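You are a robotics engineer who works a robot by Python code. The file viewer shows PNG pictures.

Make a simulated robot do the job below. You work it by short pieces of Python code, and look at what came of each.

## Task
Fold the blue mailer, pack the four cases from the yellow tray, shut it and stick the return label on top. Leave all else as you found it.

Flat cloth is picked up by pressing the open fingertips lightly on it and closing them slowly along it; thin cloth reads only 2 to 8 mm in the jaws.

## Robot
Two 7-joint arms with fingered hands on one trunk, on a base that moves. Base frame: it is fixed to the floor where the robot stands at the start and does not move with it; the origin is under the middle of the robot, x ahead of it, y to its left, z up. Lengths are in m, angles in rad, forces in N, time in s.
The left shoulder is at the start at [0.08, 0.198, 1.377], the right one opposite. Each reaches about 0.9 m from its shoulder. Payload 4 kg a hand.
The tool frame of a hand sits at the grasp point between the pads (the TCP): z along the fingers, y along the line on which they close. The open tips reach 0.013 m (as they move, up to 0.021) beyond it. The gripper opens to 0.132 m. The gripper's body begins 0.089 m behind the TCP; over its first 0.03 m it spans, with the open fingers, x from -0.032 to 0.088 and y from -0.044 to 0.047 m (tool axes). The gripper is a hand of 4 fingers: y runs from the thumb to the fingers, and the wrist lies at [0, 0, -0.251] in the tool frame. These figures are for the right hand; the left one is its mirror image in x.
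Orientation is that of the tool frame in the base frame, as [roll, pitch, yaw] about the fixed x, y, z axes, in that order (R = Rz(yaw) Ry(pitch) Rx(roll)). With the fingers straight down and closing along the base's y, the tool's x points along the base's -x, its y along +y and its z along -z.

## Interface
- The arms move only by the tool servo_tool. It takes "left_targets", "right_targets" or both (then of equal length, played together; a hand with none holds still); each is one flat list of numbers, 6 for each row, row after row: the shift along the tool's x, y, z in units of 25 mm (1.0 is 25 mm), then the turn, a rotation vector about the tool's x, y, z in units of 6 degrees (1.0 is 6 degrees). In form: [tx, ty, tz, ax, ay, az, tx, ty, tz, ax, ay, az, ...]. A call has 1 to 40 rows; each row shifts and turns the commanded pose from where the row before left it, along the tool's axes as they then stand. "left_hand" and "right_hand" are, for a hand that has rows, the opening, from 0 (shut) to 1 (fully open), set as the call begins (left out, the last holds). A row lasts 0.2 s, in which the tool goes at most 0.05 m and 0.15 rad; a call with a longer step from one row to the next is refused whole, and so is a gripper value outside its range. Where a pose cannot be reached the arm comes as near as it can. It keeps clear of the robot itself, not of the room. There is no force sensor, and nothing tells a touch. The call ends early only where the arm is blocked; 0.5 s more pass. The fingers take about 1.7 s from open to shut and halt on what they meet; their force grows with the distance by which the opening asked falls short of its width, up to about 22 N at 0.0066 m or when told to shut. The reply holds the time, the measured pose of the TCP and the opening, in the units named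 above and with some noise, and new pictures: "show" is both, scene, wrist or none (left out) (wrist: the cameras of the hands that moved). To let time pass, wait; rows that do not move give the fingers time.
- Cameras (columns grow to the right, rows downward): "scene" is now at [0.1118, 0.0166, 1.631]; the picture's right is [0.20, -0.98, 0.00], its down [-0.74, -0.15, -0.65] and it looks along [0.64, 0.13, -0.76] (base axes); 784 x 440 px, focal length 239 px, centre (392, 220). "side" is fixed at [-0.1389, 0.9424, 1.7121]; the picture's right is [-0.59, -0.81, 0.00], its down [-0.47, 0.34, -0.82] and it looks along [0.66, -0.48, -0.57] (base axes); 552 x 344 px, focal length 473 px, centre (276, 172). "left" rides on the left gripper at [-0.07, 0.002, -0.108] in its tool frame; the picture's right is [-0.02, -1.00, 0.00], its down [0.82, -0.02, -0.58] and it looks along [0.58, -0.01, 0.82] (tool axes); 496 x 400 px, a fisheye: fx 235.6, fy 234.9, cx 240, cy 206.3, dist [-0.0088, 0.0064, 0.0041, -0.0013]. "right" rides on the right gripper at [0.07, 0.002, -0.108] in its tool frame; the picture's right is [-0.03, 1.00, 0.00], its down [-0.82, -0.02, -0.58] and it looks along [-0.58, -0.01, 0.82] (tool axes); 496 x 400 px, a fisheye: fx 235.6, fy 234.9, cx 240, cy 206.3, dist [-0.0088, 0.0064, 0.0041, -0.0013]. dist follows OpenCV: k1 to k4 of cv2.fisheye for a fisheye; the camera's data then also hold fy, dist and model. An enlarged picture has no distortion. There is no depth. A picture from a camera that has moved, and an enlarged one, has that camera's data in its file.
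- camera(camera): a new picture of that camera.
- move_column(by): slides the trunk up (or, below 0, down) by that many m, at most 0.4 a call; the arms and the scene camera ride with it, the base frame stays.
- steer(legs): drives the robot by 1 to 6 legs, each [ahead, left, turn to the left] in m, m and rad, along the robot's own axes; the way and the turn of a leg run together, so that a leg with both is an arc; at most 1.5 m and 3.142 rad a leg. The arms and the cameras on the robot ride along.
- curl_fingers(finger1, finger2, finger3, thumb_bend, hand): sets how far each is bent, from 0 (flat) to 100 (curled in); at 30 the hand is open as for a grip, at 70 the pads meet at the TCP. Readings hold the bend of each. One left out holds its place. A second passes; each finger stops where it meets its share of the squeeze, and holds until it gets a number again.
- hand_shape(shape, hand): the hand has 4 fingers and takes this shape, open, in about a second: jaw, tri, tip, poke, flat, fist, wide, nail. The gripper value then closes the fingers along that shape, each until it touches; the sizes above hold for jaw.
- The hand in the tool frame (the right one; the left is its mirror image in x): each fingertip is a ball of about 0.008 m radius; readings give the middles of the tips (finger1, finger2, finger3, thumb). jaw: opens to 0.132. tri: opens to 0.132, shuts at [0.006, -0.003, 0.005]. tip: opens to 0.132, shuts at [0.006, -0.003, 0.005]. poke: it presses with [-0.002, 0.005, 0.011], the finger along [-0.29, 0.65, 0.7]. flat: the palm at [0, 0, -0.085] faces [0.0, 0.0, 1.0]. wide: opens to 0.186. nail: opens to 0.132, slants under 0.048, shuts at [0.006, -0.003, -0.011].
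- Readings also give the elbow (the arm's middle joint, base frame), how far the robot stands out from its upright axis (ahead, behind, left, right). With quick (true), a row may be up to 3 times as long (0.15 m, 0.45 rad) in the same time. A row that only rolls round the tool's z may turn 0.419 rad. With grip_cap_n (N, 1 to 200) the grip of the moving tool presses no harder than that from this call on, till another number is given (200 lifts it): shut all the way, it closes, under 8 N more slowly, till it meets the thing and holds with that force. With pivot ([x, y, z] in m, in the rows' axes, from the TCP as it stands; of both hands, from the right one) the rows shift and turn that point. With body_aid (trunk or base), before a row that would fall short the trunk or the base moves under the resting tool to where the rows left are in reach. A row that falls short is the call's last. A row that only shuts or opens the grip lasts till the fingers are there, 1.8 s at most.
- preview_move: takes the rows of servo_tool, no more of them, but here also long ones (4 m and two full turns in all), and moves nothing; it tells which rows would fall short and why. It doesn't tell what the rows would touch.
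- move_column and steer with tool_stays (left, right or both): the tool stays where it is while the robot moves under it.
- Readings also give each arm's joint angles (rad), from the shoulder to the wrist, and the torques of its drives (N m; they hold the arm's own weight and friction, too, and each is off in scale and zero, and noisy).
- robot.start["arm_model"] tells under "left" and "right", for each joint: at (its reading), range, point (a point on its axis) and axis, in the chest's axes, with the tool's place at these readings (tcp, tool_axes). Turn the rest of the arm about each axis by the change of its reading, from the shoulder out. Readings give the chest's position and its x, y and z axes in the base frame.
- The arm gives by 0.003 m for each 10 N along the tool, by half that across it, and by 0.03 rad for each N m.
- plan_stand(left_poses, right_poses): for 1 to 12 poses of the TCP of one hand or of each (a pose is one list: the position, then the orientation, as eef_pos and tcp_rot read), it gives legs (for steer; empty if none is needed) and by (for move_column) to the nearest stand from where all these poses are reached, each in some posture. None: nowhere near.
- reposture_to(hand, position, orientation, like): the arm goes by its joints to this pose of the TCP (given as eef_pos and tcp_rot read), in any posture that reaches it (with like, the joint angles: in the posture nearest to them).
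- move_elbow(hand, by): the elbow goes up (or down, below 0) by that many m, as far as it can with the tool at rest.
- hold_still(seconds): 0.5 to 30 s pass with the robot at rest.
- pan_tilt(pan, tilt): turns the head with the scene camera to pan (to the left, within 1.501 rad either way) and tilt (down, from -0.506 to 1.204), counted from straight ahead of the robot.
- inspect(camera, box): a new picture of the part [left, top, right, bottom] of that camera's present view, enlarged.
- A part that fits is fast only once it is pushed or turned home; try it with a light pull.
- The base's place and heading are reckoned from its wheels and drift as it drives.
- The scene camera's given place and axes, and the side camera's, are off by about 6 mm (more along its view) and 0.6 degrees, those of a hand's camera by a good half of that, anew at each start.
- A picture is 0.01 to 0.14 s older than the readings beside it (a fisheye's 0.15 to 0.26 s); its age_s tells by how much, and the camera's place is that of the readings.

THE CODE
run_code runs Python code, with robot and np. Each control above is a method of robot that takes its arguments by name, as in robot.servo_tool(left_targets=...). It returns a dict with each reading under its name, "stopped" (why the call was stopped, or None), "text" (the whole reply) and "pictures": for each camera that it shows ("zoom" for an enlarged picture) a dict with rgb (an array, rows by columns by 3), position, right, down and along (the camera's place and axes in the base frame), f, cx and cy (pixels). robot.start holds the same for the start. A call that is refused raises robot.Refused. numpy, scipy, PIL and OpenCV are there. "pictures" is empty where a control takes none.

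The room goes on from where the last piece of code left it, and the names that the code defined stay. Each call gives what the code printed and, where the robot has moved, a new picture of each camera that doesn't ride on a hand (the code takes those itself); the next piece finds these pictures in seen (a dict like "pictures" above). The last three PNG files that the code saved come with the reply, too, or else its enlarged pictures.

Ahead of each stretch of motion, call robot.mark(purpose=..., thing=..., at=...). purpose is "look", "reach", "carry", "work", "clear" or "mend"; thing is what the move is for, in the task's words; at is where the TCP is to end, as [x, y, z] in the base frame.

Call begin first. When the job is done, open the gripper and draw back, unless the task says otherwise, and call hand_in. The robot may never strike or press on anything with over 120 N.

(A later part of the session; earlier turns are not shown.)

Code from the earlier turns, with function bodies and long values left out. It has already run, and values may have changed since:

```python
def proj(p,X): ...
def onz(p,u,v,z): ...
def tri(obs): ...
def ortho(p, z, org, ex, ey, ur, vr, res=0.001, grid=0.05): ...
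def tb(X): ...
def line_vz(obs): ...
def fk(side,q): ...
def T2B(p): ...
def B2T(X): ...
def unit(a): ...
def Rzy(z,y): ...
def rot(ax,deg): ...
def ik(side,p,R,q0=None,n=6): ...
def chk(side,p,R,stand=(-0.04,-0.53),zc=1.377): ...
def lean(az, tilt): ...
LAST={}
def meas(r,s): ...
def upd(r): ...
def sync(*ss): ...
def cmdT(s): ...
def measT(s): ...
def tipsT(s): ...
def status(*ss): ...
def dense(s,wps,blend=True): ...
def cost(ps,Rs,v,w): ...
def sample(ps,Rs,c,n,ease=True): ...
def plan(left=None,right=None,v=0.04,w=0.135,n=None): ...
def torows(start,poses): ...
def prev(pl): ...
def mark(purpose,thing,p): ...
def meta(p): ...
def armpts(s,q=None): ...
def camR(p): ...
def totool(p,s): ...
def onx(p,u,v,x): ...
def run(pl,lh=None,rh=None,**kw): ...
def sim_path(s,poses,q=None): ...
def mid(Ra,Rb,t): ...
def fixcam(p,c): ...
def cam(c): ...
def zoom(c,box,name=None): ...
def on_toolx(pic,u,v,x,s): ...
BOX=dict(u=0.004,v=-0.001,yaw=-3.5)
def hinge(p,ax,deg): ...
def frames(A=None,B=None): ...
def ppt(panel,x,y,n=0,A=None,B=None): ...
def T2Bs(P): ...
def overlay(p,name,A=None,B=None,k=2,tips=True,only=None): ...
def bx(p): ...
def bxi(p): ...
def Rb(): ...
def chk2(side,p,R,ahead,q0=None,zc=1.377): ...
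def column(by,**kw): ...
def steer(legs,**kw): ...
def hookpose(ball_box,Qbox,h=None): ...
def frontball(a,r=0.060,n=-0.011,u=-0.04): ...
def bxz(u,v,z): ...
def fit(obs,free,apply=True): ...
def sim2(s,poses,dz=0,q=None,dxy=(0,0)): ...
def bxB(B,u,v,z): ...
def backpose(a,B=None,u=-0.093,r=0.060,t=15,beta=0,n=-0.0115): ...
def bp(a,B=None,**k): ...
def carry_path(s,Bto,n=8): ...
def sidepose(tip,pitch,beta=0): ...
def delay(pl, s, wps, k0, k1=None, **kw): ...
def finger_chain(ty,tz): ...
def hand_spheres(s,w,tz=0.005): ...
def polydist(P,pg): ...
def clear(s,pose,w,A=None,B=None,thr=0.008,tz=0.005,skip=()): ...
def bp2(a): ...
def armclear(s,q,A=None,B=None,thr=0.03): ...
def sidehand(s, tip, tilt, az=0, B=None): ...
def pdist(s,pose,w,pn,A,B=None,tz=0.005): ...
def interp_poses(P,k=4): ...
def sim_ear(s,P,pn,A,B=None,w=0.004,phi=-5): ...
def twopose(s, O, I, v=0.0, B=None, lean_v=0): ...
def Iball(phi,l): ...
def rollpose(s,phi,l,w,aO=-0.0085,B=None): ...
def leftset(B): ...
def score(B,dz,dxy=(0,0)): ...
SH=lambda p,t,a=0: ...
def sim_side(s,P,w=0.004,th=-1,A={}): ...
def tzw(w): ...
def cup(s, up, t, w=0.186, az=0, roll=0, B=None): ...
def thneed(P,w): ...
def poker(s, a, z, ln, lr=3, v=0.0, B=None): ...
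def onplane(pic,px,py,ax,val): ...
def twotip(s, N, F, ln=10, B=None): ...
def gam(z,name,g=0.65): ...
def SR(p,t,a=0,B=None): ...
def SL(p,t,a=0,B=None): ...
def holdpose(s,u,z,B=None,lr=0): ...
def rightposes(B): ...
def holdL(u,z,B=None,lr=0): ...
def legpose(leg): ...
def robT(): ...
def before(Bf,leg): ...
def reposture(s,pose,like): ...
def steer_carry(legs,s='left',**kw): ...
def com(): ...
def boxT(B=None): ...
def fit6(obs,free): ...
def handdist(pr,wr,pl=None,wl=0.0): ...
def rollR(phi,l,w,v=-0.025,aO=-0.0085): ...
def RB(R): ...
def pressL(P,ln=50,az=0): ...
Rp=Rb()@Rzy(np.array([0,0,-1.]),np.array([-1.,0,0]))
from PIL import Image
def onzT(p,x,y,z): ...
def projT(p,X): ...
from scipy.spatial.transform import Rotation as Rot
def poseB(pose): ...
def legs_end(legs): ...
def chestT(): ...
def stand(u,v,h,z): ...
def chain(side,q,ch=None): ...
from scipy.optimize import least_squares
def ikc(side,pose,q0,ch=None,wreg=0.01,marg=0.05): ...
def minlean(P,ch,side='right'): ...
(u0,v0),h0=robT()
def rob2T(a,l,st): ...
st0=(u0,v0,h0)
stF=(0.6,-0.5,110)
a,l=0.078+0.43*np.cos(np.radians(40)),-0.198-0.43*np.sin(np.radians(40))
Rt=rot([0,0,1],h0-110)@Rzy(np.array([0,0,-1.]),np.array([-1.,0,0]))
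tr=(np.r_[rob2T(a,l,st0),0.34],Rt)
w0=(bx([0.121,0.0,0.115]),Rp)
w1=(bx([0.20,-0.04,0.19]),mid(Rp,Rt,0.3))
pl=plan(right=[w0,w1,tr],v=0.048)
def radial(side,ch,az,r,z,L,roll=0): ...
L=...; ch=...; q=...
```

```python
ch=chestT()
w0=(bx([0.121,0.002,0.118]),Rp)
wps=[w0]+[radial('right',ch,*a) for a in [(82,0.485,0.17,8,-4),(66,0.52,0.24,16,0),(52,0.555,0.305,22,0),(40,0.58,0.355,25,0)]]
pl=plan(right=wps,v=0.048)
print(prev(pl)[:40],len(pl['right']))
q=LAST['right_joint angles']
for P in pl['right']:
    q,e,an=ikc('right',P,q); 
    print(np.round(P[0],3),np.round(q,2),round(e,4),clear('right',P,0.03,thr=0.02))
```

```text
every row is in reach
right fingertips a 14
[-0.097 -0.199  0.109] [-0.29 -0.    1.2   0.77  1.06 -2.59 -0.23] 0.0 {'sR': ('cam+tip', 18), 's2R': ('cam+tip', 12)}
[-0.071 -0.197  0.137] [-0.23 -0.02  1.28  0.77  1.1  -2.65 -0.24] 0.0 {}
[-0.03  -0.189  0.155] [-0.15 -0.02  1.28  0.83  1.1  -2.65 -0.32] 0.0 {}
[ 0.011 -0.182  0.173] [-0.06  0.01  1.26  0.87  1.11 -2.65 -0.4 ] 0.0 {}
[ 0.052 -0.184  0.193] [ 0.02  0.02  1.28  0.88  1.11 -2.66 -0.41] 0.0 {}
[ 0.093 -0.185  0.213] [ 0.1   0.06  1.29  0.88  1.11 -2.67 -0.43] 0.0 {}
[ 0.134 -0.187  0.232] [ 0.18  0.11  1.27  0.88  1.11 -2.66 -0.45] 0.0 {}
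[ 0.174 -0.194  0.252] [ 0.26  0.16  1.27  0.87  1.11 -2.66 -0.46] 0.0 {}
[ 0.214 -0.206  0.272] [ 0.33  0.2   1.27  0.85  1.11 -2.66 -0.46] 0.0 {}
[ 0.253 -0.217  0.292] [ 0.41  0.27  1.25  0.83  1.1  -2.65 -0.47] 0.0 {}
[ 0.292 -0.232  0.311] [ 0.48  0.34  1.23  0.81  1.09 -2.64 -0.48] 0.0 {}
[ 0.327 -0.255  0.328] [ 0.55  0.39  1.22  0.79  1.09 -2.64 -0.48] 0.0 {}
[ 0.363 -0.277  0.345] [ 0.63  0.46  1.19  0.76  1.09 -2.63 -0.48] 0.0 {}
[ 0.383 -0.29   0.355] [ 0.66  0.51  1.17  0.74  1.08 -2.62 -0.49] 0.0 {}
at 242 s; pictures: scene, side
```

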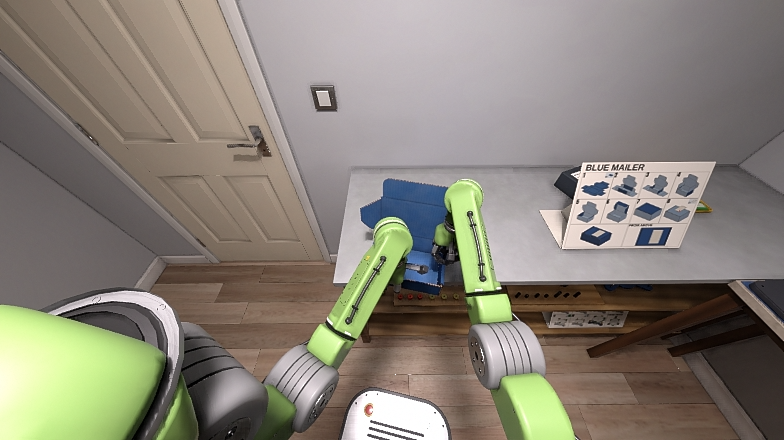

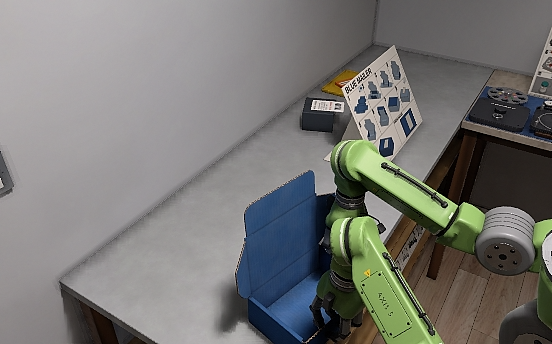

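```python
mark('clear','right side wall of the blue mailer',wps[-1][0])
r=run(pl)
status()
z1=zoom('scene',[385,225,475,305],'z1.png'); gam(z1,'z1.png')
z2=zoom('side',[225,160,385,344],'z2.png')
```

```text
t 245.0 stopped None
left p [-0.2579 -0.2508  0.053 ] err mm [-3.1 -1.7 -1. ] rot err deg [-0.3  0.3 -0.2] w 0.0001 wide [70.0, 71.0, 71.0, 70.0]
  q [-0.342, -0.532, 1.279, 1.197, 0.841, -2.351, 1.168] tq [0.01, 3.43, 10.5, 7.03, -0.07, -0.11, -0.09]
  tips [[-0.2387, -0.2474, 0.0485], [-0.2732, -0.2387, 0.0499], [-0.2773, -0.2522, 0.0476], [-0.2416, -0.2598, 0.0469]]
right p [ 0.3814 -0.2897  0.3535] err mm [-1.3 -0.1 -1.5] rot err deg [0.  0.  0.3] w 0.0002 jaw [72.0, 72.0, 71.0, 70.0]
  q [0.67, 0.466, 1.281, 0.642, 1.03, -2.548, -0.555] tq [-0.37, 16.19, 10.56, 7.4, -0.15, 0.33, -0.06]
  tips [[0.3687, -0.2955, 0.3413], [0.3932, -0.2746, 0.3578], [0.3983, -0.2822, 0.3576], [0.3744, -0.3031, 0.3418]]
at 245 s; pictures: scene, side, z1.png, z2.png
```

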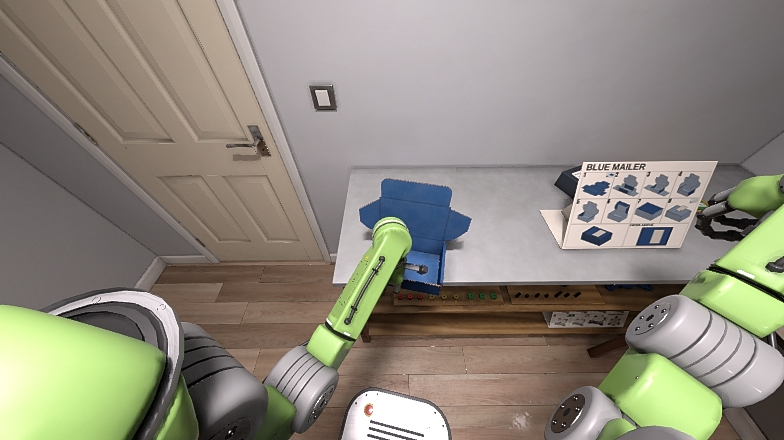

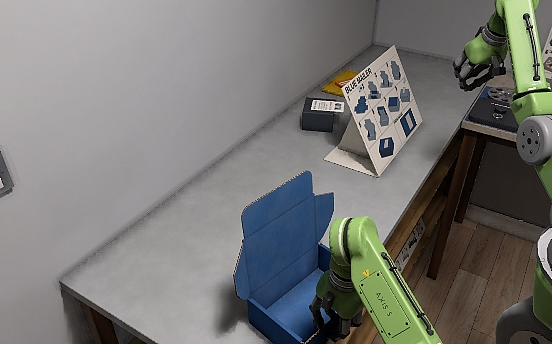

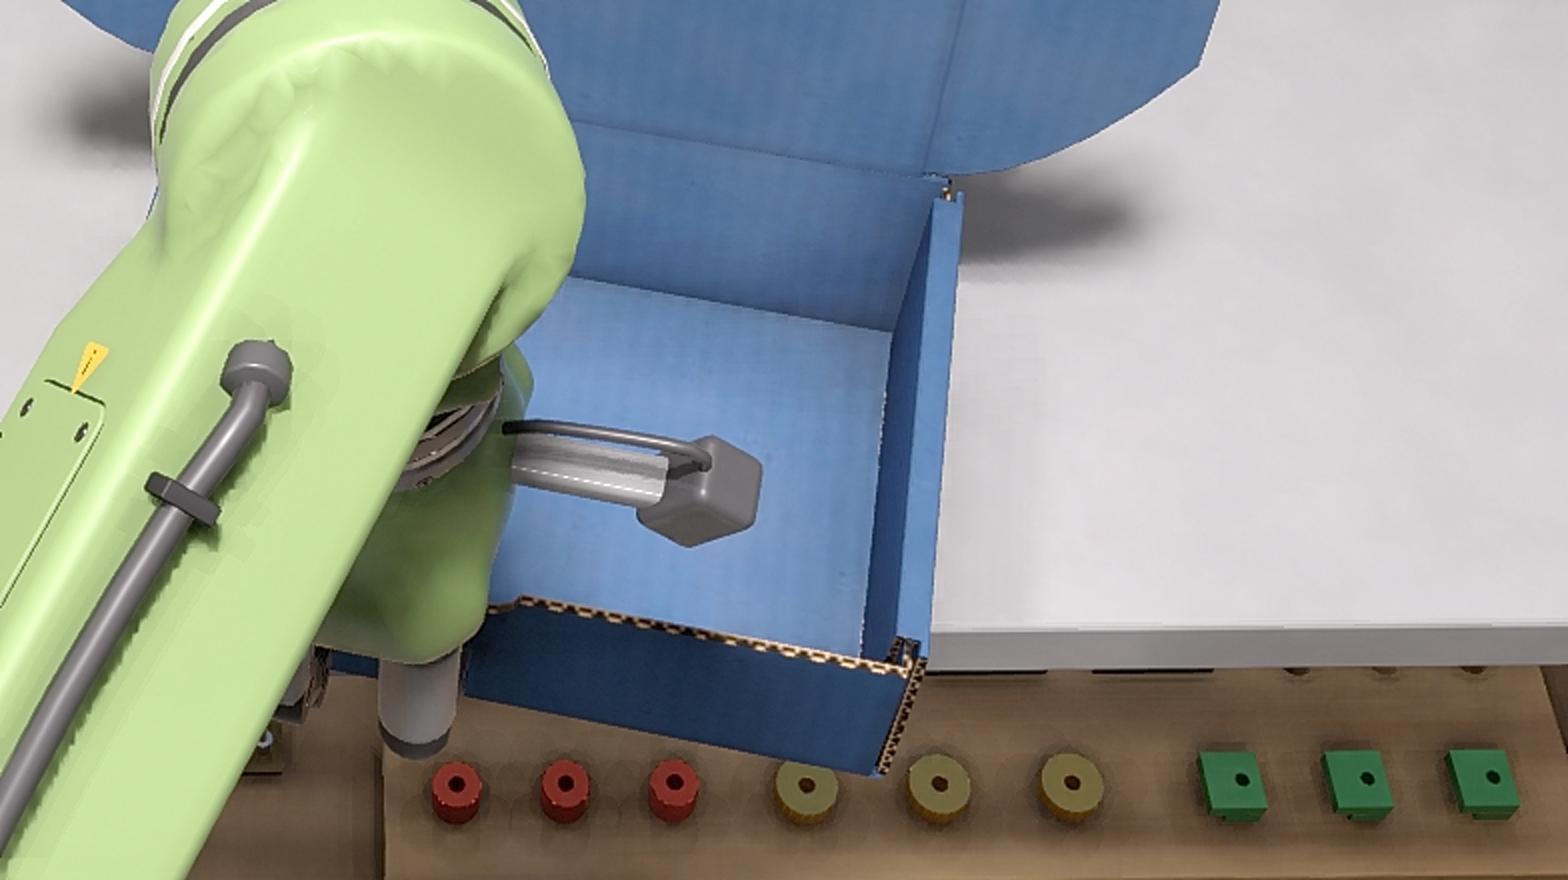

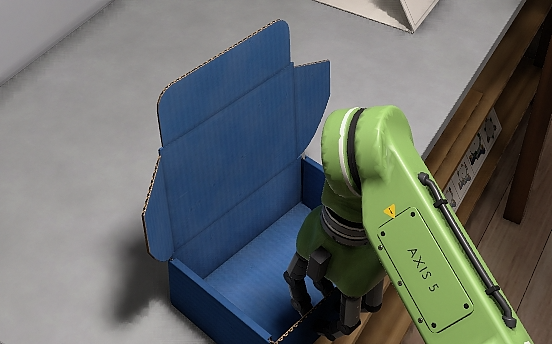

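```python
def leg_to(u,v,h):
    (a,b),h0=robT(); t=np.radians(h-h0); hh=np.radians(h0)
    d=np.array([[np.cos(hh),np.sin(hh)],[-np.sin(hh),np.cos(hh)]])@np.array([u-a,v-b])
    if abs(t)>1e-6:
        s,c=np.sin(t)/t,(1-np.cos(t))/t
        d=np.linalg.solve(np.array([[s,-c],[c,s]]),d)
    return [float(d[0]),float(d[1]),float(t)]
(u0,v0),h0=robT()
hh=np.radians(h0); rel=np.array([[np.cos(hh),np.sin(hh)],[-np.sin(hh),np.cos(hh)]])@np.array([BOX['u']-u0,BOX['v']-v0])
tgt=np.array([0.15,-0.11])-rob2T(rel[0],rel[1],(0,0,110))
leg=leg_to(tgt[0],tgt[1],110); print(rel,tgt,leg,legs_end([leg]))
pL=bxi(cmdT('left')[0]); Bf=dict(u=0.15,v=-0.11,yaw=BOX['yaw']+110-h0)
endp=np.array([0.15,-0.11,0.008])+rot([0,0,1],Bf['yaw'])@pL
mark('carry','blue mailer',endp)
r=steer_carry([leg],'left')
print(BOX,robT()); status()
```

```text
[0.5182 0.0468] [ 0.3712 -0.5809] [0.0685483092602388, -0.6622679013654224, 0.5553116395776468] (array([ 0.371, -0.581]), np.float64(110.0))
robot [ 0.3591 -0.5878] 18.435158320618378 None
{'u': 0.15076302866574107, 'v': -0.11098529891421348, 'yaw': 18.334240355324674}
{'u': 0.15076302866574107, 'v': -0.11098529891421348, 'yaw': 18.334240355324674} (array([ 0.3591, -0.5878]), np.float64(108.43515832061837))
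t 249.3 stopped None
left p [ 0.1423 -0.1966  0.0539] err mm [-10.5  -4.8  -0.1] rot err deg [-0.6  0.1  0.3] w 0.0001 wide [70.0, 71.0, 71.0, 70.0]
  q [-0.34, -0.532, 1.279, 1.199, 0.841, -2.351, 1.166] tq [-0.26, 3.94, 10.25, 6.37, -0.17, -0.09, -0.07]
  tips [[0.1571, -0.1839, 0.0494], [0.123, -0.194, 0.0508], [0.1263, -0.2078, 0.0485], [0.1609, -0.196, 0.0479]]
right p [0.7116 0.0984 0.3554] err mm [-12.2   4.1   0.4] rot err deg [ 0.  -0.   0.7] w 0.0002 jaw [72.0, 72.0, 71.0, 70.0]
  q [0.668, 0.466, 1.281, 0.642, 1.028, -2.548, -0.555] tq [0.19, 16.88, 10.3, 6.86, -0.13, 0.29, -0.03]
  tips [[0.7036, 0.087, 0.3432], [0.7141, 0.1175, 0.3597], [0.7223, 0.1136, 0.3595], [0.7124, 0.0834, 0.3437]]
at 249 s; pictures: scene, side
```

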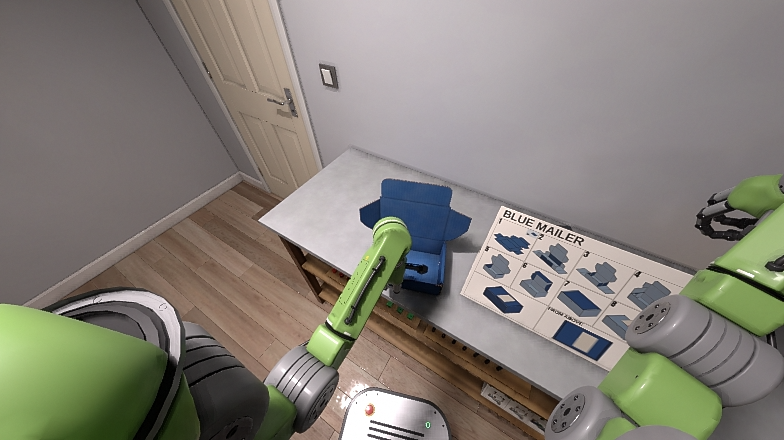

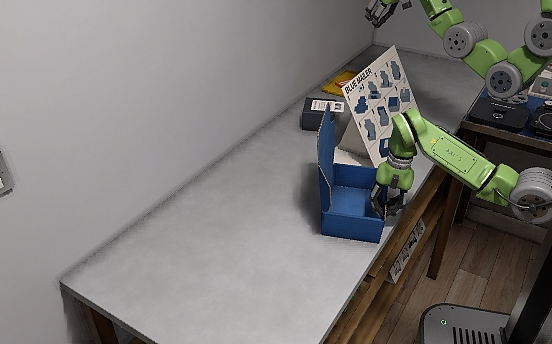

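```python
pr=cam('right'); Image.fromarray(pr['rgb']).save('r.png')
print(projT(pr,[0.92,0.2,0.01]),projT(pr,[0.55,0.2,0.09]))
x,y=projT(pr,[0.92,0.2,0.01])
zt=zoom('right',[max(0,x-80),max(0,y-70),x+80,y+70],'z1.png')
z2=zoom('side',[315,160,400,245],'z2.png'); gam(z2,'z2.png')
```

```text
[163.1833 101.1777] [355.9185  67.3134]
at 249 s; pictures: r.png, z1.png, z2.png
```

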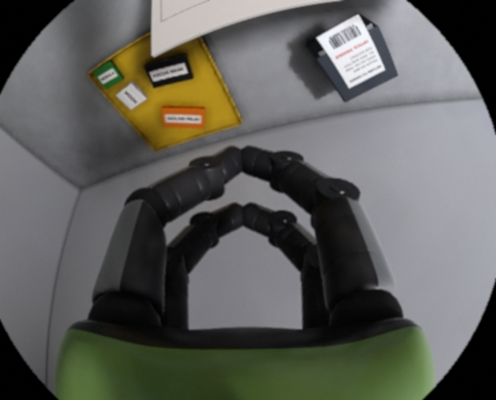

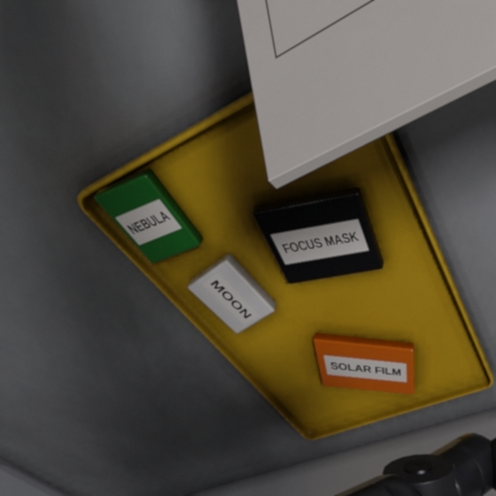

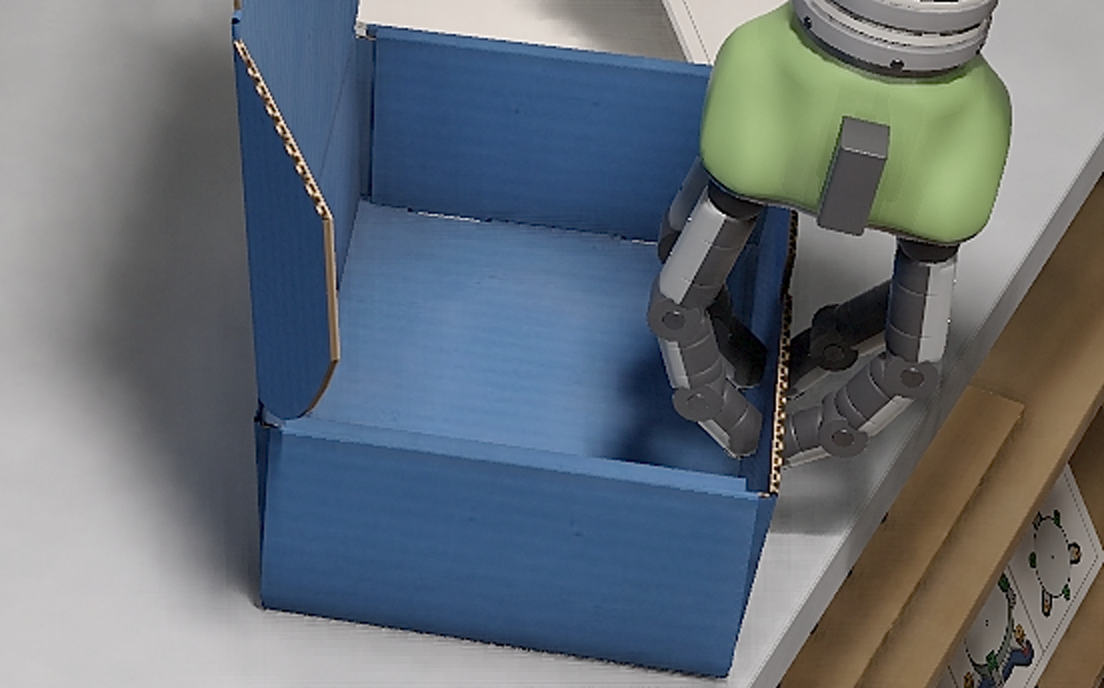

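```python
zt1=zoom('right',[85,45,215,140],'z1.png'); gam(zt1,'z1.png',0.5)
zl1=zoom('right',[295,0,405,110],'z2.png'); gam(zl1,'z2.png',0.7)
zsl=zoom('side',[295,60,365,135],'z3.png'); gam(zsl,'z3.png',0.7)
print(zt1['rgb'].shape,zl1['rgb'].shape,zsl['rgb'].shape)
```

```text
(496, 496, 3) (496, 496, 3) (344, 552, 3)
at 249 s; pictures: z1.png, z2.png, z3.png
```

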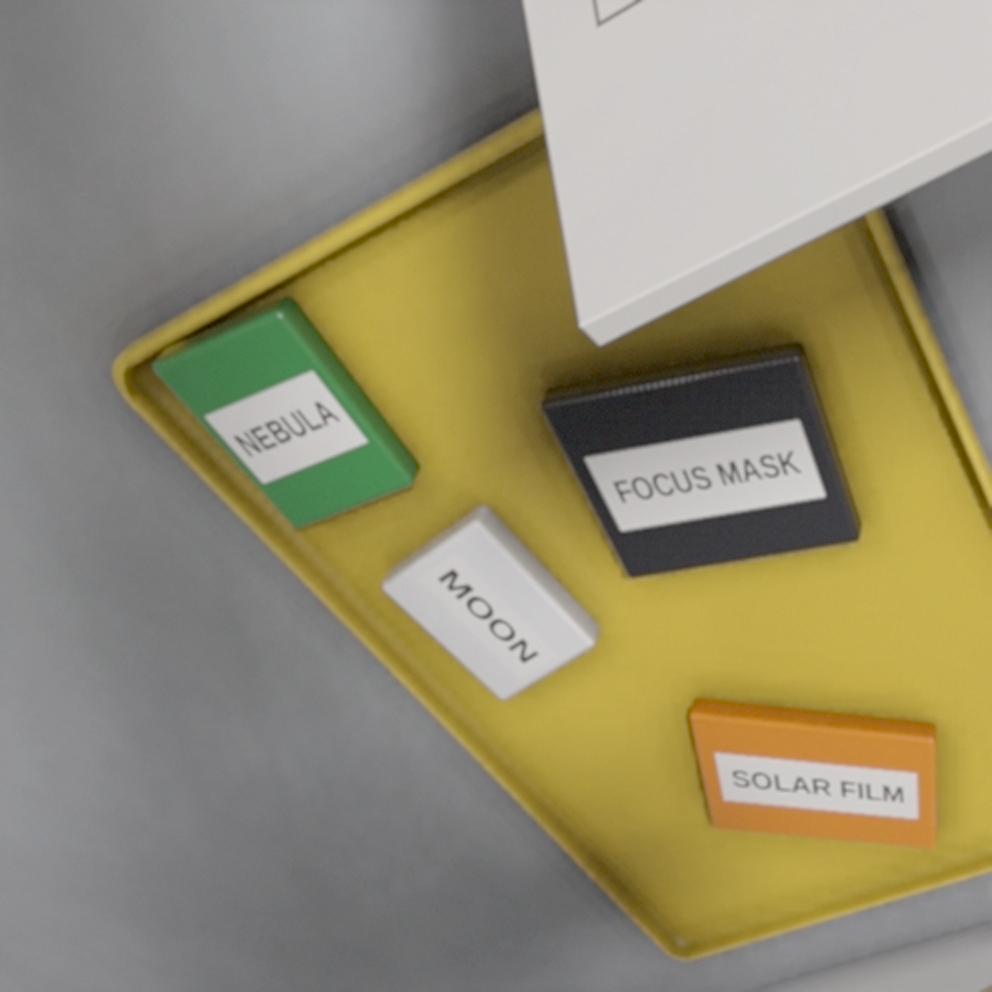

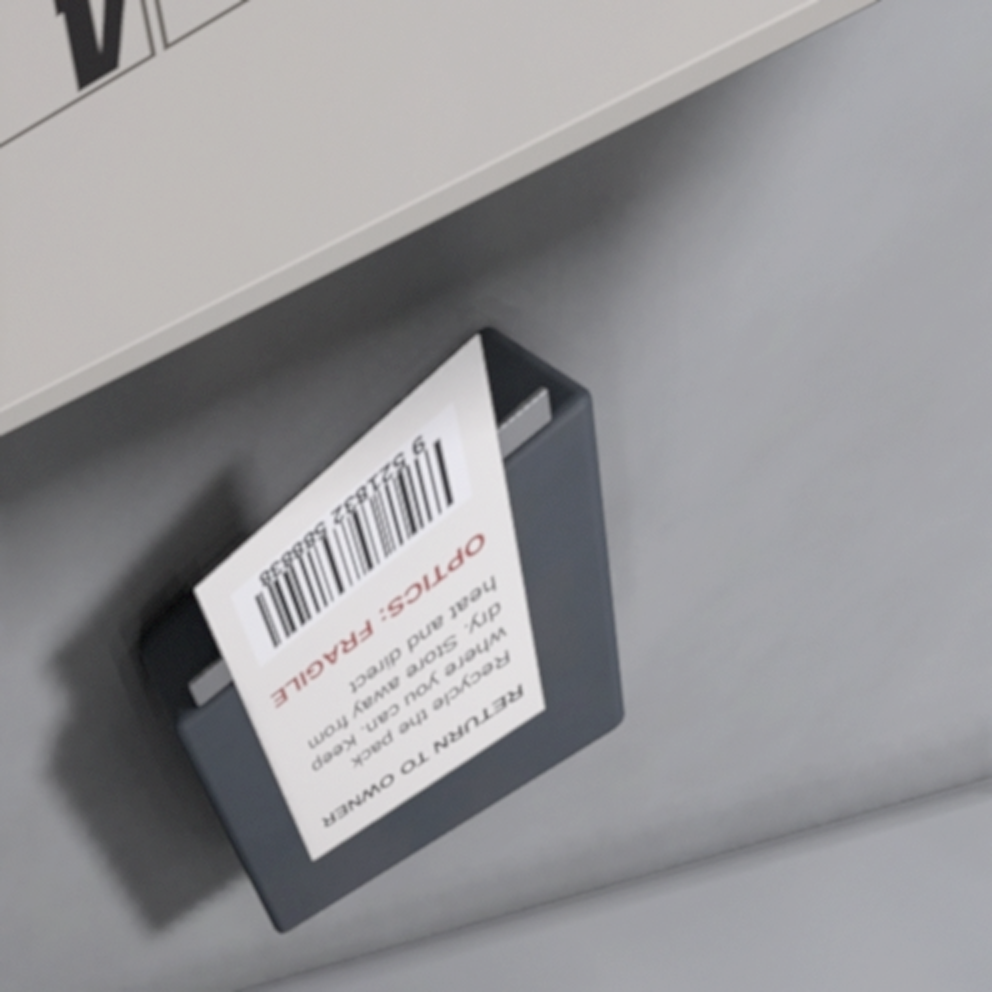

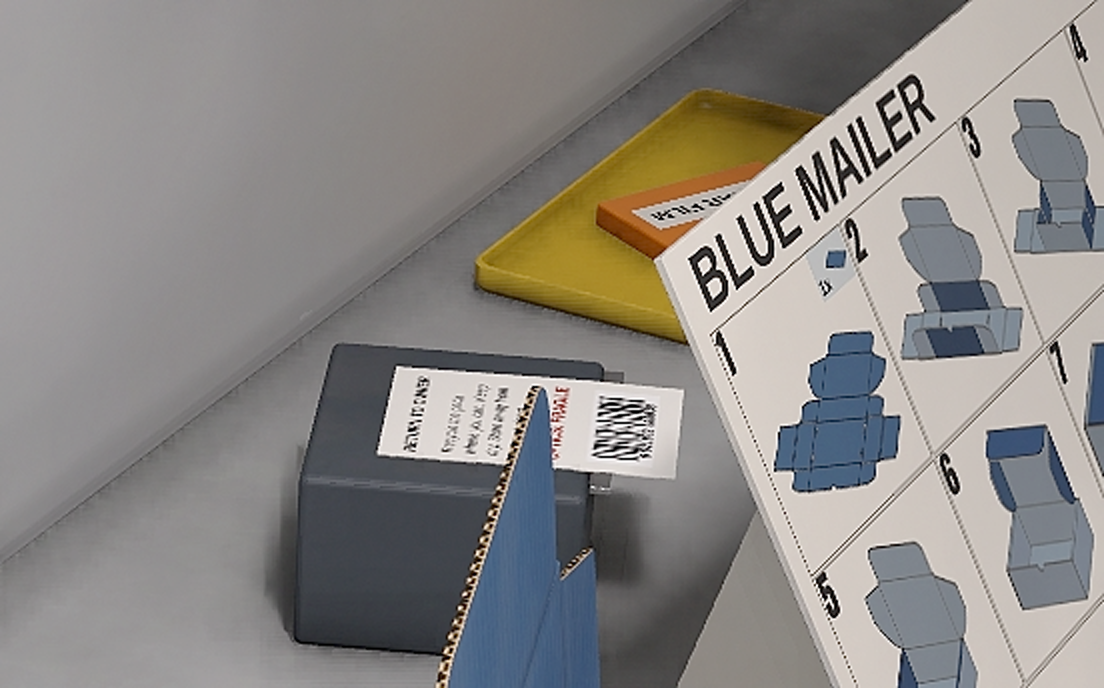

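```python
def thick(pic,top,bot,zb=0.007,k=2):
    Pb=onzT(pic,bot[0]/k,bot[1]/k,zb)
    zs_=np.arange(0,0.12,0.0005)
    d=[np.linalg.norm(onzT(pic,top[0]/k,top[1]/k,z)[:2]-Pb[:2]) for z in zs_]
    return zs_[np.argmin(d)]-zb
def rect(pic,cs,z,k=2):
    P=np.array([onzT(pic,x/k,y/k,z)[:2] for x,y in cs]); c=P.mean(0)
    e1=(P[1]-P[0]+P[2]-P[3])/2; e2=(P[3]-P[0]+P[2]-P[1])/2
    return dict(c=np.round(c,4),l1=round(np.linalg.norm(e1),4),a1=round(np.degrees(np.arctan2(e1[1],e1[0]))%180,1),l2=round(np.linalg.norm(e2),4),a2=round(np.degrees(np.arctan2(e2[1],e2[0]))%180,1))
C=dict(green=([(153,365),(280,314),(411,485),(297,529)],[((280,314),(290,297)),((411,485),(419,466))]),
 white=([(383,586),(474,519),(592,644),(504,700)],[((474,519),(485,505)),((592,644),(598,632))]),
 black=([(543,406),(799,359),(858,538),(629,577)],[((543,406),(549,391)),((799,359),(800,346))]),
 orange=([(689,714),(936,738),(936,847),(712,825)],[((689,714),(696,700)),((936,738),(935,724))]))
for n,(cs,vs) in C.items():
    t=[thick(zt1,a,b) for a,b in vs]
    print(n,np.round(t,4),rect(zt1,cs,0.007+np.mean(t)))
print('tray',[np.round(onzT(zt1,x/2,y/2,0.018),3) for x,y in [(110,368),(682,962),(540,108),(880,212)]])
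def triT(obs):
    P,e=tri(obs); return np.round(B2T(P),4),np.round(e,4)
print('orange corner',triT([(zt1,936/2,847/2),(zsl,597/2,203/2)]))
print('tray corner',triT([(zt1,682/2,962/2),(zsl,697/2,88/2)]))
LB=[((481,334),(677,480)),((194,587),(684,390)),((311,862),(396,366)),((546,710),(376,455))]
for a,b in LB: print('label',triT([(zl1,a[0]/2,a[1]/2),(zsl,b[0]/2,b[1]/2)]))
for z in (0.07,0.08,0.09): print(z,rect(zl1,[a for a,b in LB],z),rect(zsl,[b for a,b in LB],z))
print('disp h',thick(zl1,(590,392),(487,325),0.005),thick(zl1,(178,724),(138,640),0.005),thick(zsl,(301,475),(296,643),0.005))
print('card corner',onzT(zt1,581/2,327/2,0.27),onzT(zt1,602/2,345/2,0.27))
```

```text
green [0.01  0.011] {'c': array([0.9831, 0.0822]), 'l1': np.float64(0.048), 'a1': np.float64(175.5), 'l2': np.float64(0.0496), 'a2': np.float64(85.4)}
white [0.01  0.008] {'c': array([0.9732, 0.1526]), 'l1': np.float64(0.0488), 'a1': np.float64(7.2), 'l2': np.float64(0.0502), 'a2': np.float64(95.8)}
black [0.009  0.0075] {'c': array([0.8691, 0.1417]), 'l1': np.float64(0.0846), 'a1': np.float64(168.1), 'l2': np.float64(0.0542), 'a2': np.float64(77.4)}
orange [0.0095 0.0085] {'c': array([0.9018, 0.2581]), 'l1': np.float64(0.0969), 'a1': np.float64(152.1), 'l2': np.float64(0.0553), 'a2': np.float64(61.7)}
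tray [array([1.018, 0.051, 0.018]), array([1.023, 0.322, 0.018]), array([0.852, 0.051, 0.018]), array([0.78 , 0.101, 0.018])]
orange corner (array([0.8758, 0.3154, 0.0102]), array([0.0045, 0.0045]))
tray corner (array([1.0379, 0.3411, 0.0031]), array([0.0053, 0.0053]))
label (array([0.532 , 0.1146, 0.0779]), array([0.0018, 0.0018]))
label (array([0.6039, 0.1451, 0.0764]), array([0.0033, 0.0033]))
label (array([0.5603, 0.2531, 0.0768]), array([0.0015, 0.0015]))
label (array([0.4877, 0.2222, 0.078 ]), array([0.0009, 0.0009]))
0.07 {'c': array([0.5438, 0.1856]), 'l1': np.float64(0.08), 'a1': np.float64(21.6), 'l2': np.float64(0.1203), 'a2': np.float64(112.1)} {'c': array([0.5601, 0.1924]), 'l1': np.float64(0.0778), 'a1': np.float64(23.6), 'l2': np.float64(0.1163), 'a2': np.float64(112.3)}
0.08 {'c': array([0.5474, 0.1802]), 'l1': np.float64(0.0777), 'a1': np.float64(21.6), 'l2': np.float64(0.117), 'a2': np.float64(112.1)} {'c': array([0.5424, 0.1838]), 'l1': np.float64(0.0768), 'a1': np.float64(23.6), 'l2': np.float64(0.1148), 'a2': np.float64(112.3)}
0.09 {'c': array([0.5511, 0.1749]), 'l1': np.float64(0.0755), 'a1': np.float64(21.6), 'l2': np.float64(0.1136), 'a2': np.float64(112.1)} {'c': array([0.5246, 0.1753]), 'l1': np.float64(0.0759), 'a1': np.float64(23.6), 'l2': np.float64(0.1133), 'a2': np.float64(112.3)}
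disp h 0.073 0.0705 0.074
card corner [0.7527 0.0326 0.27  ] [0.7518 0.0348 0.27  ]
at 249 s; pictures: none, as the robot has not moved
```

```python
zs=zoom('scene',[340,165,560,335],'z1.png'); overlay(zs,'o3.png',k=2)
zs2=zoom('scene',[430,270,700,440],'z2.png'); gam(zs2,'z2.png')
```

```text
at 249 s; pictures: z1.png, o3.png, z2.png
```

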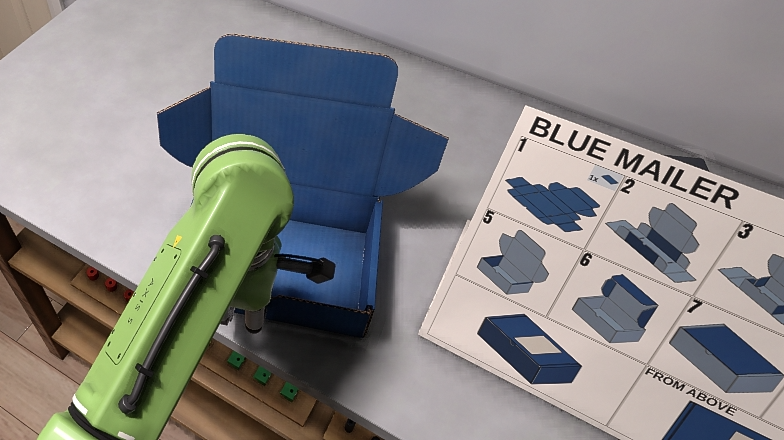

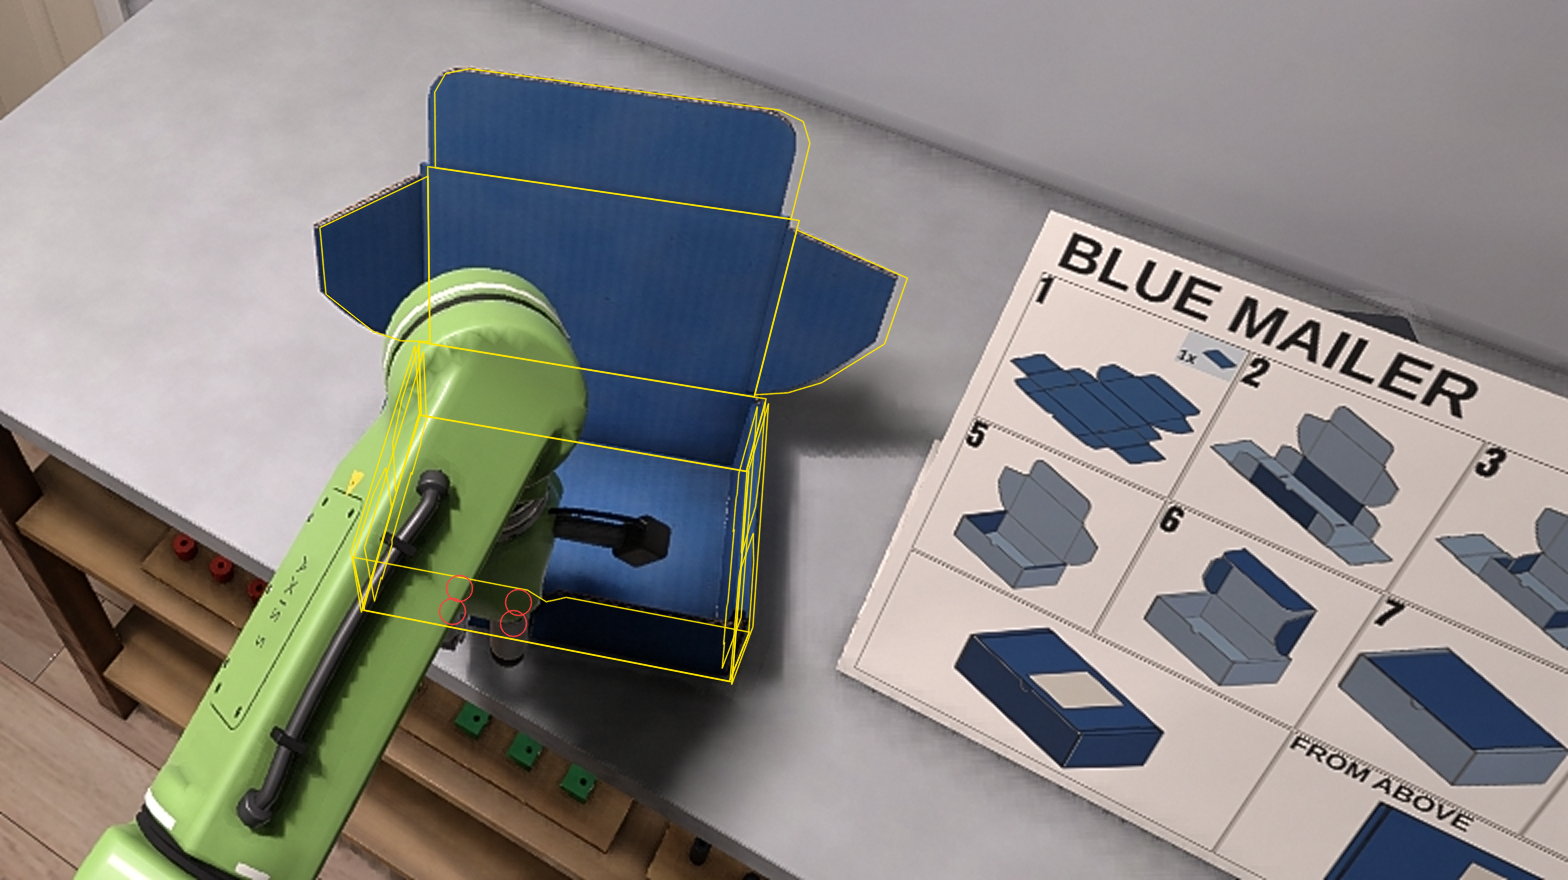

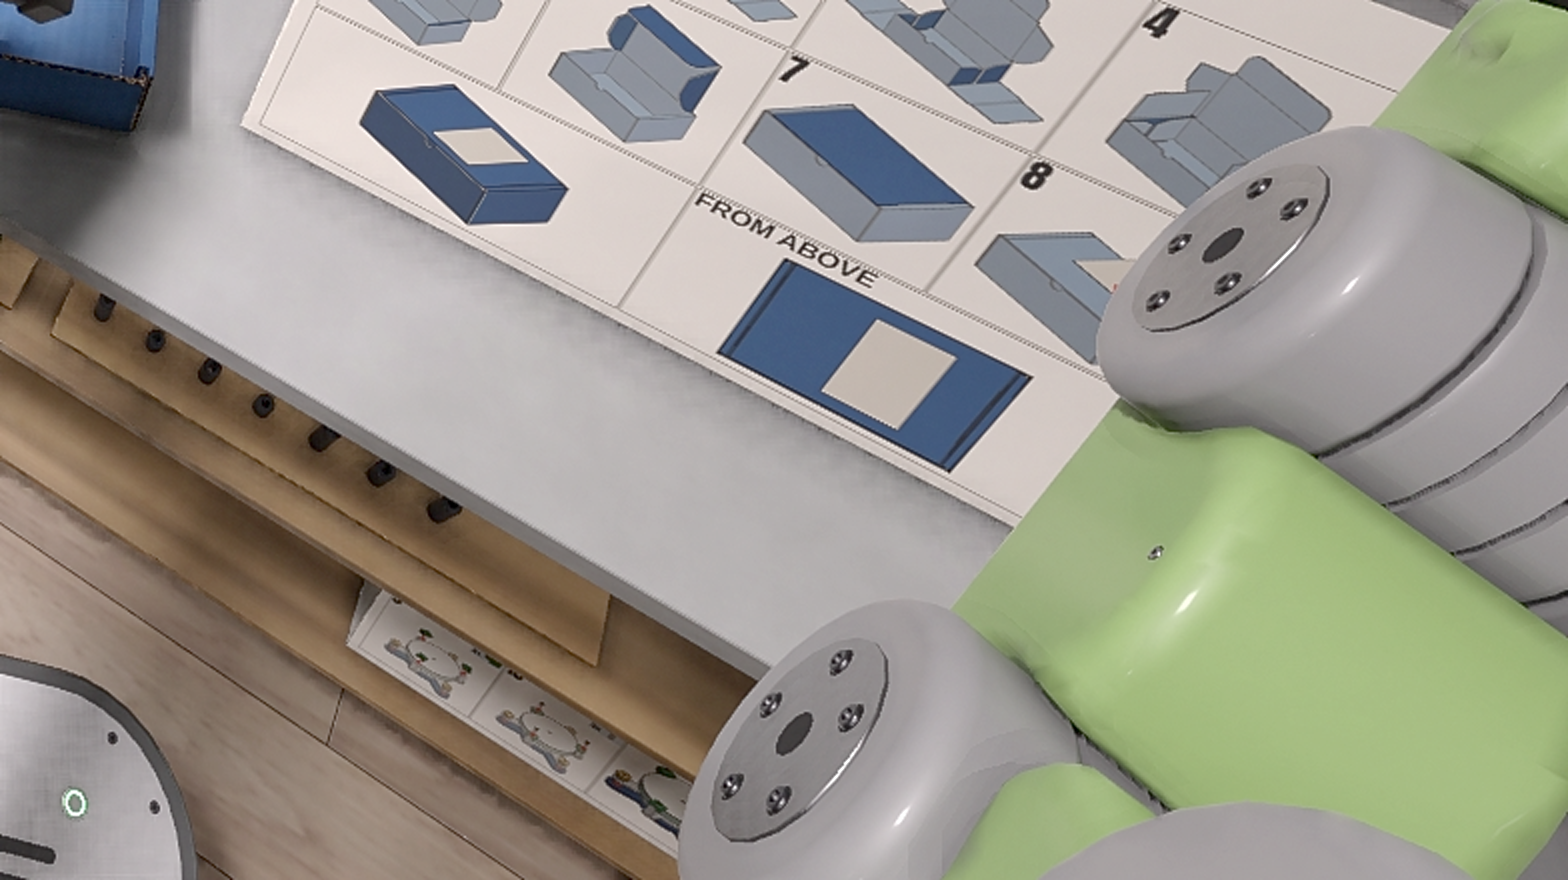

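```python
print('card foot L',onzT(zs,838/2,668/2,0.008), 'rear foot', onzT(zs,936/2,440/2,0.008))
for z in (0.26,0.27,0.28): print('card top L',z,onzT(zs,1052/2,211/2,z))
print('table edge',onzT(zs,0,408/2,0.005),onzT(zs2,760/2,660/2,0.005),onzT(zs2,100/2,272/2,0.005))
for z in (0.1,0.15,0.2): print('low shelf',z,B2T(onz(zs2,0/2,462/2,z)),B2T(onz(zs2,680/2,868/2,z)))
print(triT([(zs,1052/2,211/2),(zsl,657/2,260/2)]))
```

```text
card foot L [ 0.3354 -0.1063  0.008 ] rear foot [0.3384 0.0845 0.008 ]
card top L 0.26 [0.338  0.0549 0.26  ]
card top L 0.27 [0.3373 0.0433 0.27  ]
card top L 0.28 [0.3366 0.0317 0.28  ]
table edge [-0.2415 -0.2172  0.005 ] [ 0.6332 -0.2339  0.005 ] [ 0.2956 -0.2272  0.005 ]
low shelf 0.1 [ 0.27  -0.186 -0.755] [ 0.9317 -0.1676 -0.755 ]
low shelf 0.15 [ 0.2713 -0.1961 -0.705 ] [ 0.9106 -0.1783 -0.705 ]
low shelf 0.2 [ 0.2725 -0.2061 -0.655 ] [ 0.8895 -0.189  -0.655 ]
(array([0.3374, 0.0463, 0.2652]), array([0.0017, 0.0017]))
at 249 s; pictures: none, as the robot has not moved
```

```python
sync('left','right')
p,R=cmdT('left'); ch=chestT(); (u0,v0),h0=robT()
d=np.array([0.025,-0.002,0])
s1=(p+d,R)
Bn=dict(BOX); Bn['u']+=d[0]; Bn['v']+=d[1]
upL=(s1[0]+np.array([0,0,0.055]),R)
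print(np.round(R,2))
pk=radial('left',ch,h0+40,0.45,0.14,15,-90)
print(np.round(pk[1],2),pk[0])
m1=(np.array([0.08,-0.26,0.125]),mid(R,pk[1],0.3))
pl2=plan(left=[s1,upL,m1,pk],v=0.045)
print(prev(pl2)[:40],len(pl2['left']))
q=LAST['left_joint angles']
for P in pl2['left']:
    q,e,an=ikc('left',P,q); 
    print(np.round(P[0],3),np.round(q,2),round(e,4),clear('left',P,0.04,B=Bn))
```

```text
[[-0.96 -0.28 -0.03]
 [-0.28  0.95  0.09]
 [ 0.    0.09 -1.  ]]
[[-0.52 -0.82 -0.22]
 [-0.85  0.51  0.14]
 [-0.    0.26 -0.97]] [-0.2372 -0.3367  0.14  ]
every row is in reach
left fingertips at 13
[ 0.166 -0.199  0.054] [-0.4  -0.54  1.29  1.19  0.83 -2.35  1.23] 0.0 {}
[ 0.167 -0.199  0.095] [-0.41 -0.57  1.45  1.13  0.93 -2.48  1.32] 0.0 {}
[ 0.144 -0.215  0.113] [-0.35 -0.68  1.53  1.19  0.96 -2.53  1.36] 0.0 {}
[ 0.11  -0.239  0.119] [-0.26 -0.8   1.55  1.31  0.96 -2.55  1.36] 0.0 {}
[ 0.075 -0.261  0.125] [-0.15 -0.88  1.55  1.42  0.96 -2.55  1.34] 0.0 {}
[ 0.033 -0.271  0.127] [-0.01 -0.87  1.52  1.45  0.96 -2.55  1.26] 0.0 {}
[-0.008 -0.281  0.129] [ 0.12 -0.83  1.5   1.46  0.96 -2.54  1.19] 0.0 {}
[-0.049 -0.291  0.131] [ 0.25 -0.77  1.47  1.44  0.97 -2.53  1.13] 0.0 {}
[-0.091 -0.301  0.133] [ 0.37 -0.7   1.44  1.4   0.97 -2.52  1.07] 0.0 {}
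[-0.132 -0.311  0.135] [ 0.48 -0.6   1.41  1.34  0.96 -2.5   1.02] 0.0 {}
[-0.173 -0.321  0.137] [ 0.57 -0.49  1.37  1.28  0.95 -2.47  0.98] 0.0 {}
[-0.214 -0.331  0.139] [ 0.65 -0.37  1.32  1.21  0.93 -2.44  0.94] 0.0 {}
[-0.237 -0.337  0.14 ] [ 0.69 -0.3   1.28  1.17  0.92 -2.41  0.92] 0.0 {}
at 249 s; pictures: scene, side
```

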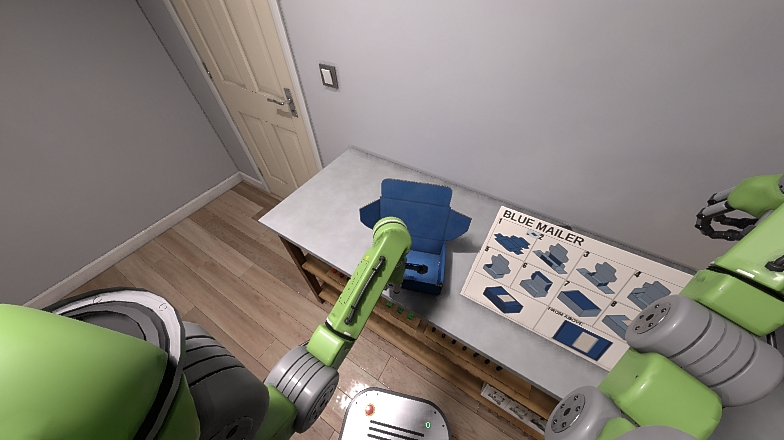

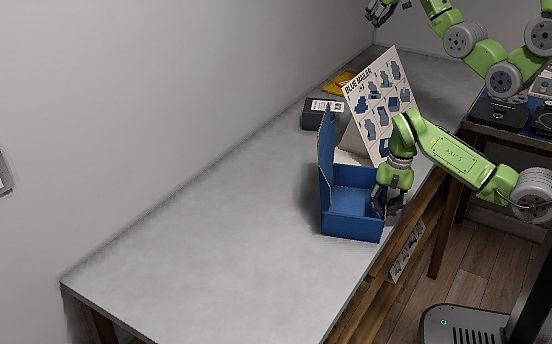

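```python
pk=radial('left',ch,h0+40,0.48,0.14,10,-90)
m1=(np.array([0.06,-0.215,0.115]),mid(R,pk[1],0.25))
m2=(np.array([-0.11,-0.25,0.125]),mid(R,pk[1],0.65))
pl2=plan(left=[s1,upL,m1,m2,pk],v=0.045)
print(prev(pl2)[:40],len(pl2['left']))
q=LAST['left_joint angles']
for P in pl2['left']:
    q,e,an=ikc('left',P,q); 
    print(np.round(P[0],3),np.round(q,2),round(e,4),clear('left',P,0.04,B=Bn))
mark('carry','blue mailer',s1[0])
r=run(plan(left=[s1],n=2))
BOX.update(Bn)
mark('clear','blue mailer',pk[0])
pl3=plan(left=[upL,m1,m2,pk],v=0.045)
pl3={'left':[s1,s1]+pl3['left']}
r=run(pl3,lh=0.17)
status('left')
```

```text
every row is in reach
left fingertips at 13
[ 0.166 -0.199  0.054] [-0.41 -0.54  1.29  1.19  0.83 -2.35  1.23] 0.0 {}
[ 0.167 -0.199  0.097] [-0.41 -0.58  1.46  1.13  0.93 -2.48  1.33] 0.0 {}
[ 0.136 -0.203  0.111] [-0.32 -0.61  1.51  1.14  0.96 -2.53  1.33] 0.0 {}
[ 0.092 -0.21   0.113] [-0.21 -0.63  1.51  1.17  0.97 -2.53  1.29] 0.0 {}
[ 0.049 -0.217  0.116] [-0.08 -0.62  1.5   1.18  0.97 -2.54  1.25] 0.0 {}
[ 0.006 -0.226  0.118] [ 0.03 -0.6   1.48  1.18  0.98 -2.54  1.2 ] 0.0 {}
[-0.037 -0.235  0.121] [ 0.15 -0.55  1.46  1.16  0.98 -2.54  1.16] 0.0 {}
[-0.08  -0.244  0.123] [ 0.26 -0.48  1.44  1.13  0.98 -2.53  1.12] 0.0 {}
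[-0.122 -0.255  0.126] [ 0.36 -0.4   1.4   1.09  0.98 -2.52  1.08] 0.0 {}
[-0.161 -0.274  0.13 ] [ 0.47 -0.34  1.38  1.05  0.98 -2.51  1.05] 0.0 {}
[-0.201 -0.292  0.134] [ 0.56 -0.25  1.34  1.01  0.98 -2.5   1.01] 0.0 {}
[-0.241 -0.311  0.138] [ 0.65 -0.15  1.28  0.96  0.96 -2.48  0.97] 0.0 {}
[-0.263 -0.321  0.14 ] [ 0.69 -0.09  1.25  0.93  0.96 -2.46  0.96] 0.0 {}
t 255.4 stopped None
left p [-0.261  -0.319   0.1385] err mm [ 1.7  2.  -1.5] rot err deg [ 0.1 -0.  -0.1] w 0.0322 wide [61.0, 60.0, 61.0, 60.0]
  q [0.689, -0.131, 1.356, 0.834, 0.915, -2.405, 0.915] tq [0.45, 6.28, 11.21, 6.89, 0.06, 0.09, -0.18]
  tips [[-0.2726, -0.2907, 0.1382], [-0.292, -0.3212, 0.1378], [-0.2512, -0.3461, 0.1291], [-0.2335, -0.3151, 0.1293]]
at 255 s; pictures: scene, side
```

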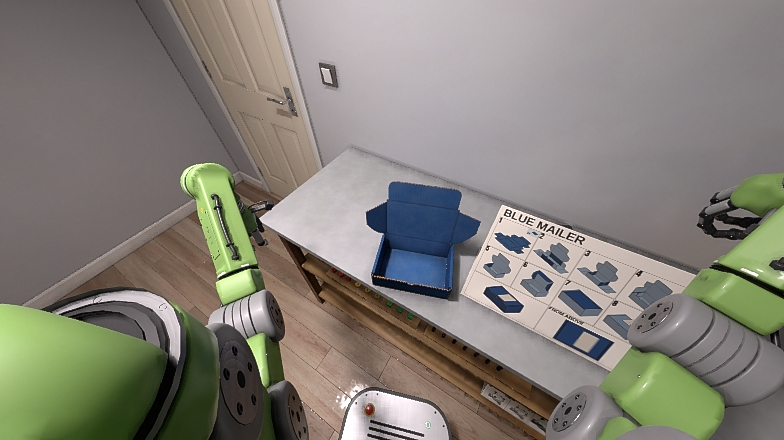

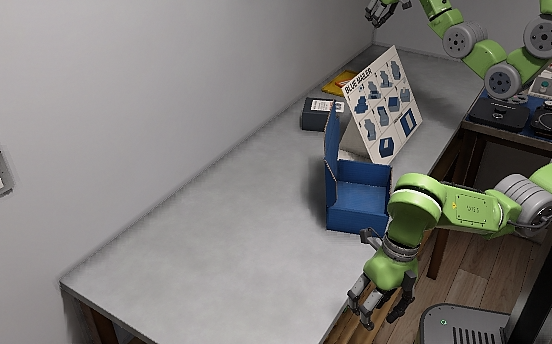

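```python
zs=zoom('scene',[355,215,485,305],'z1.png'); gam(zs,'z1.png')
leg=leg_to(0.6,-0.497,112); print(leg)
mark('reach','cases in the yellow tray',np.array([0.91,0.21,0.355]))
r=steer([leg]); print(r['stopped'],robT())
sync('left','right'); status()
print(LAST['stands out'])
```

```text
[0.0019342801364678275, -0.25751723389044623, 0.06221822461753349]
robot [ 0.5913 -0.49  ] 22.38856710702106 None
None (array([ 0.5913, -0.49  ]), np.float64(112.38856710702106))
t 257.9 stopped None
left p [-0.0412 -0.2671  0.1399] err mm [0. 0. 0.] rot err deg [0. 0. 0.] w 0.0322 wide [61.0, 60.0, 61.0, 60.0]
  q [0.689, -0.133, 1.356, 0.834, 0.915, -2.405, 0.915] tq [0.24, 6.83, 11.19, 6.35, -0.04, 0.06, -0.17]
  tips [[-0.0545, -0.2396, 0.1396], [-0.072, -0.2711, 0.1393], [-0.0298, -0.2935, 0.1305], [-0.014, -0.2615, 0.1306]]
right p [0.9045 0.2101 0.3527] err mm [0. 0. 0.] rot err deg [0. 0. 0.] w 0.0002 jaw [72.0, 72.0, 71.0, 70.0]
  q [0.67, 0.478, 1.283, 0.63, 1.033, -2.553, -0.55] tq [-0.71, 16.52, 10.67, 7.18, -0.02, 0.26, -0.04]
  tips [[0.8972, 0.1982, 0.3405], [0.9058, 0.2294, 0.3569], [0.9143, 0.2259, 0.3568], [0.9062, 0.1951, 0.341]]
[0.574, 0.275, 0.557, 0.602]
at 258 s; pictures: scene, side, z1.png
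```

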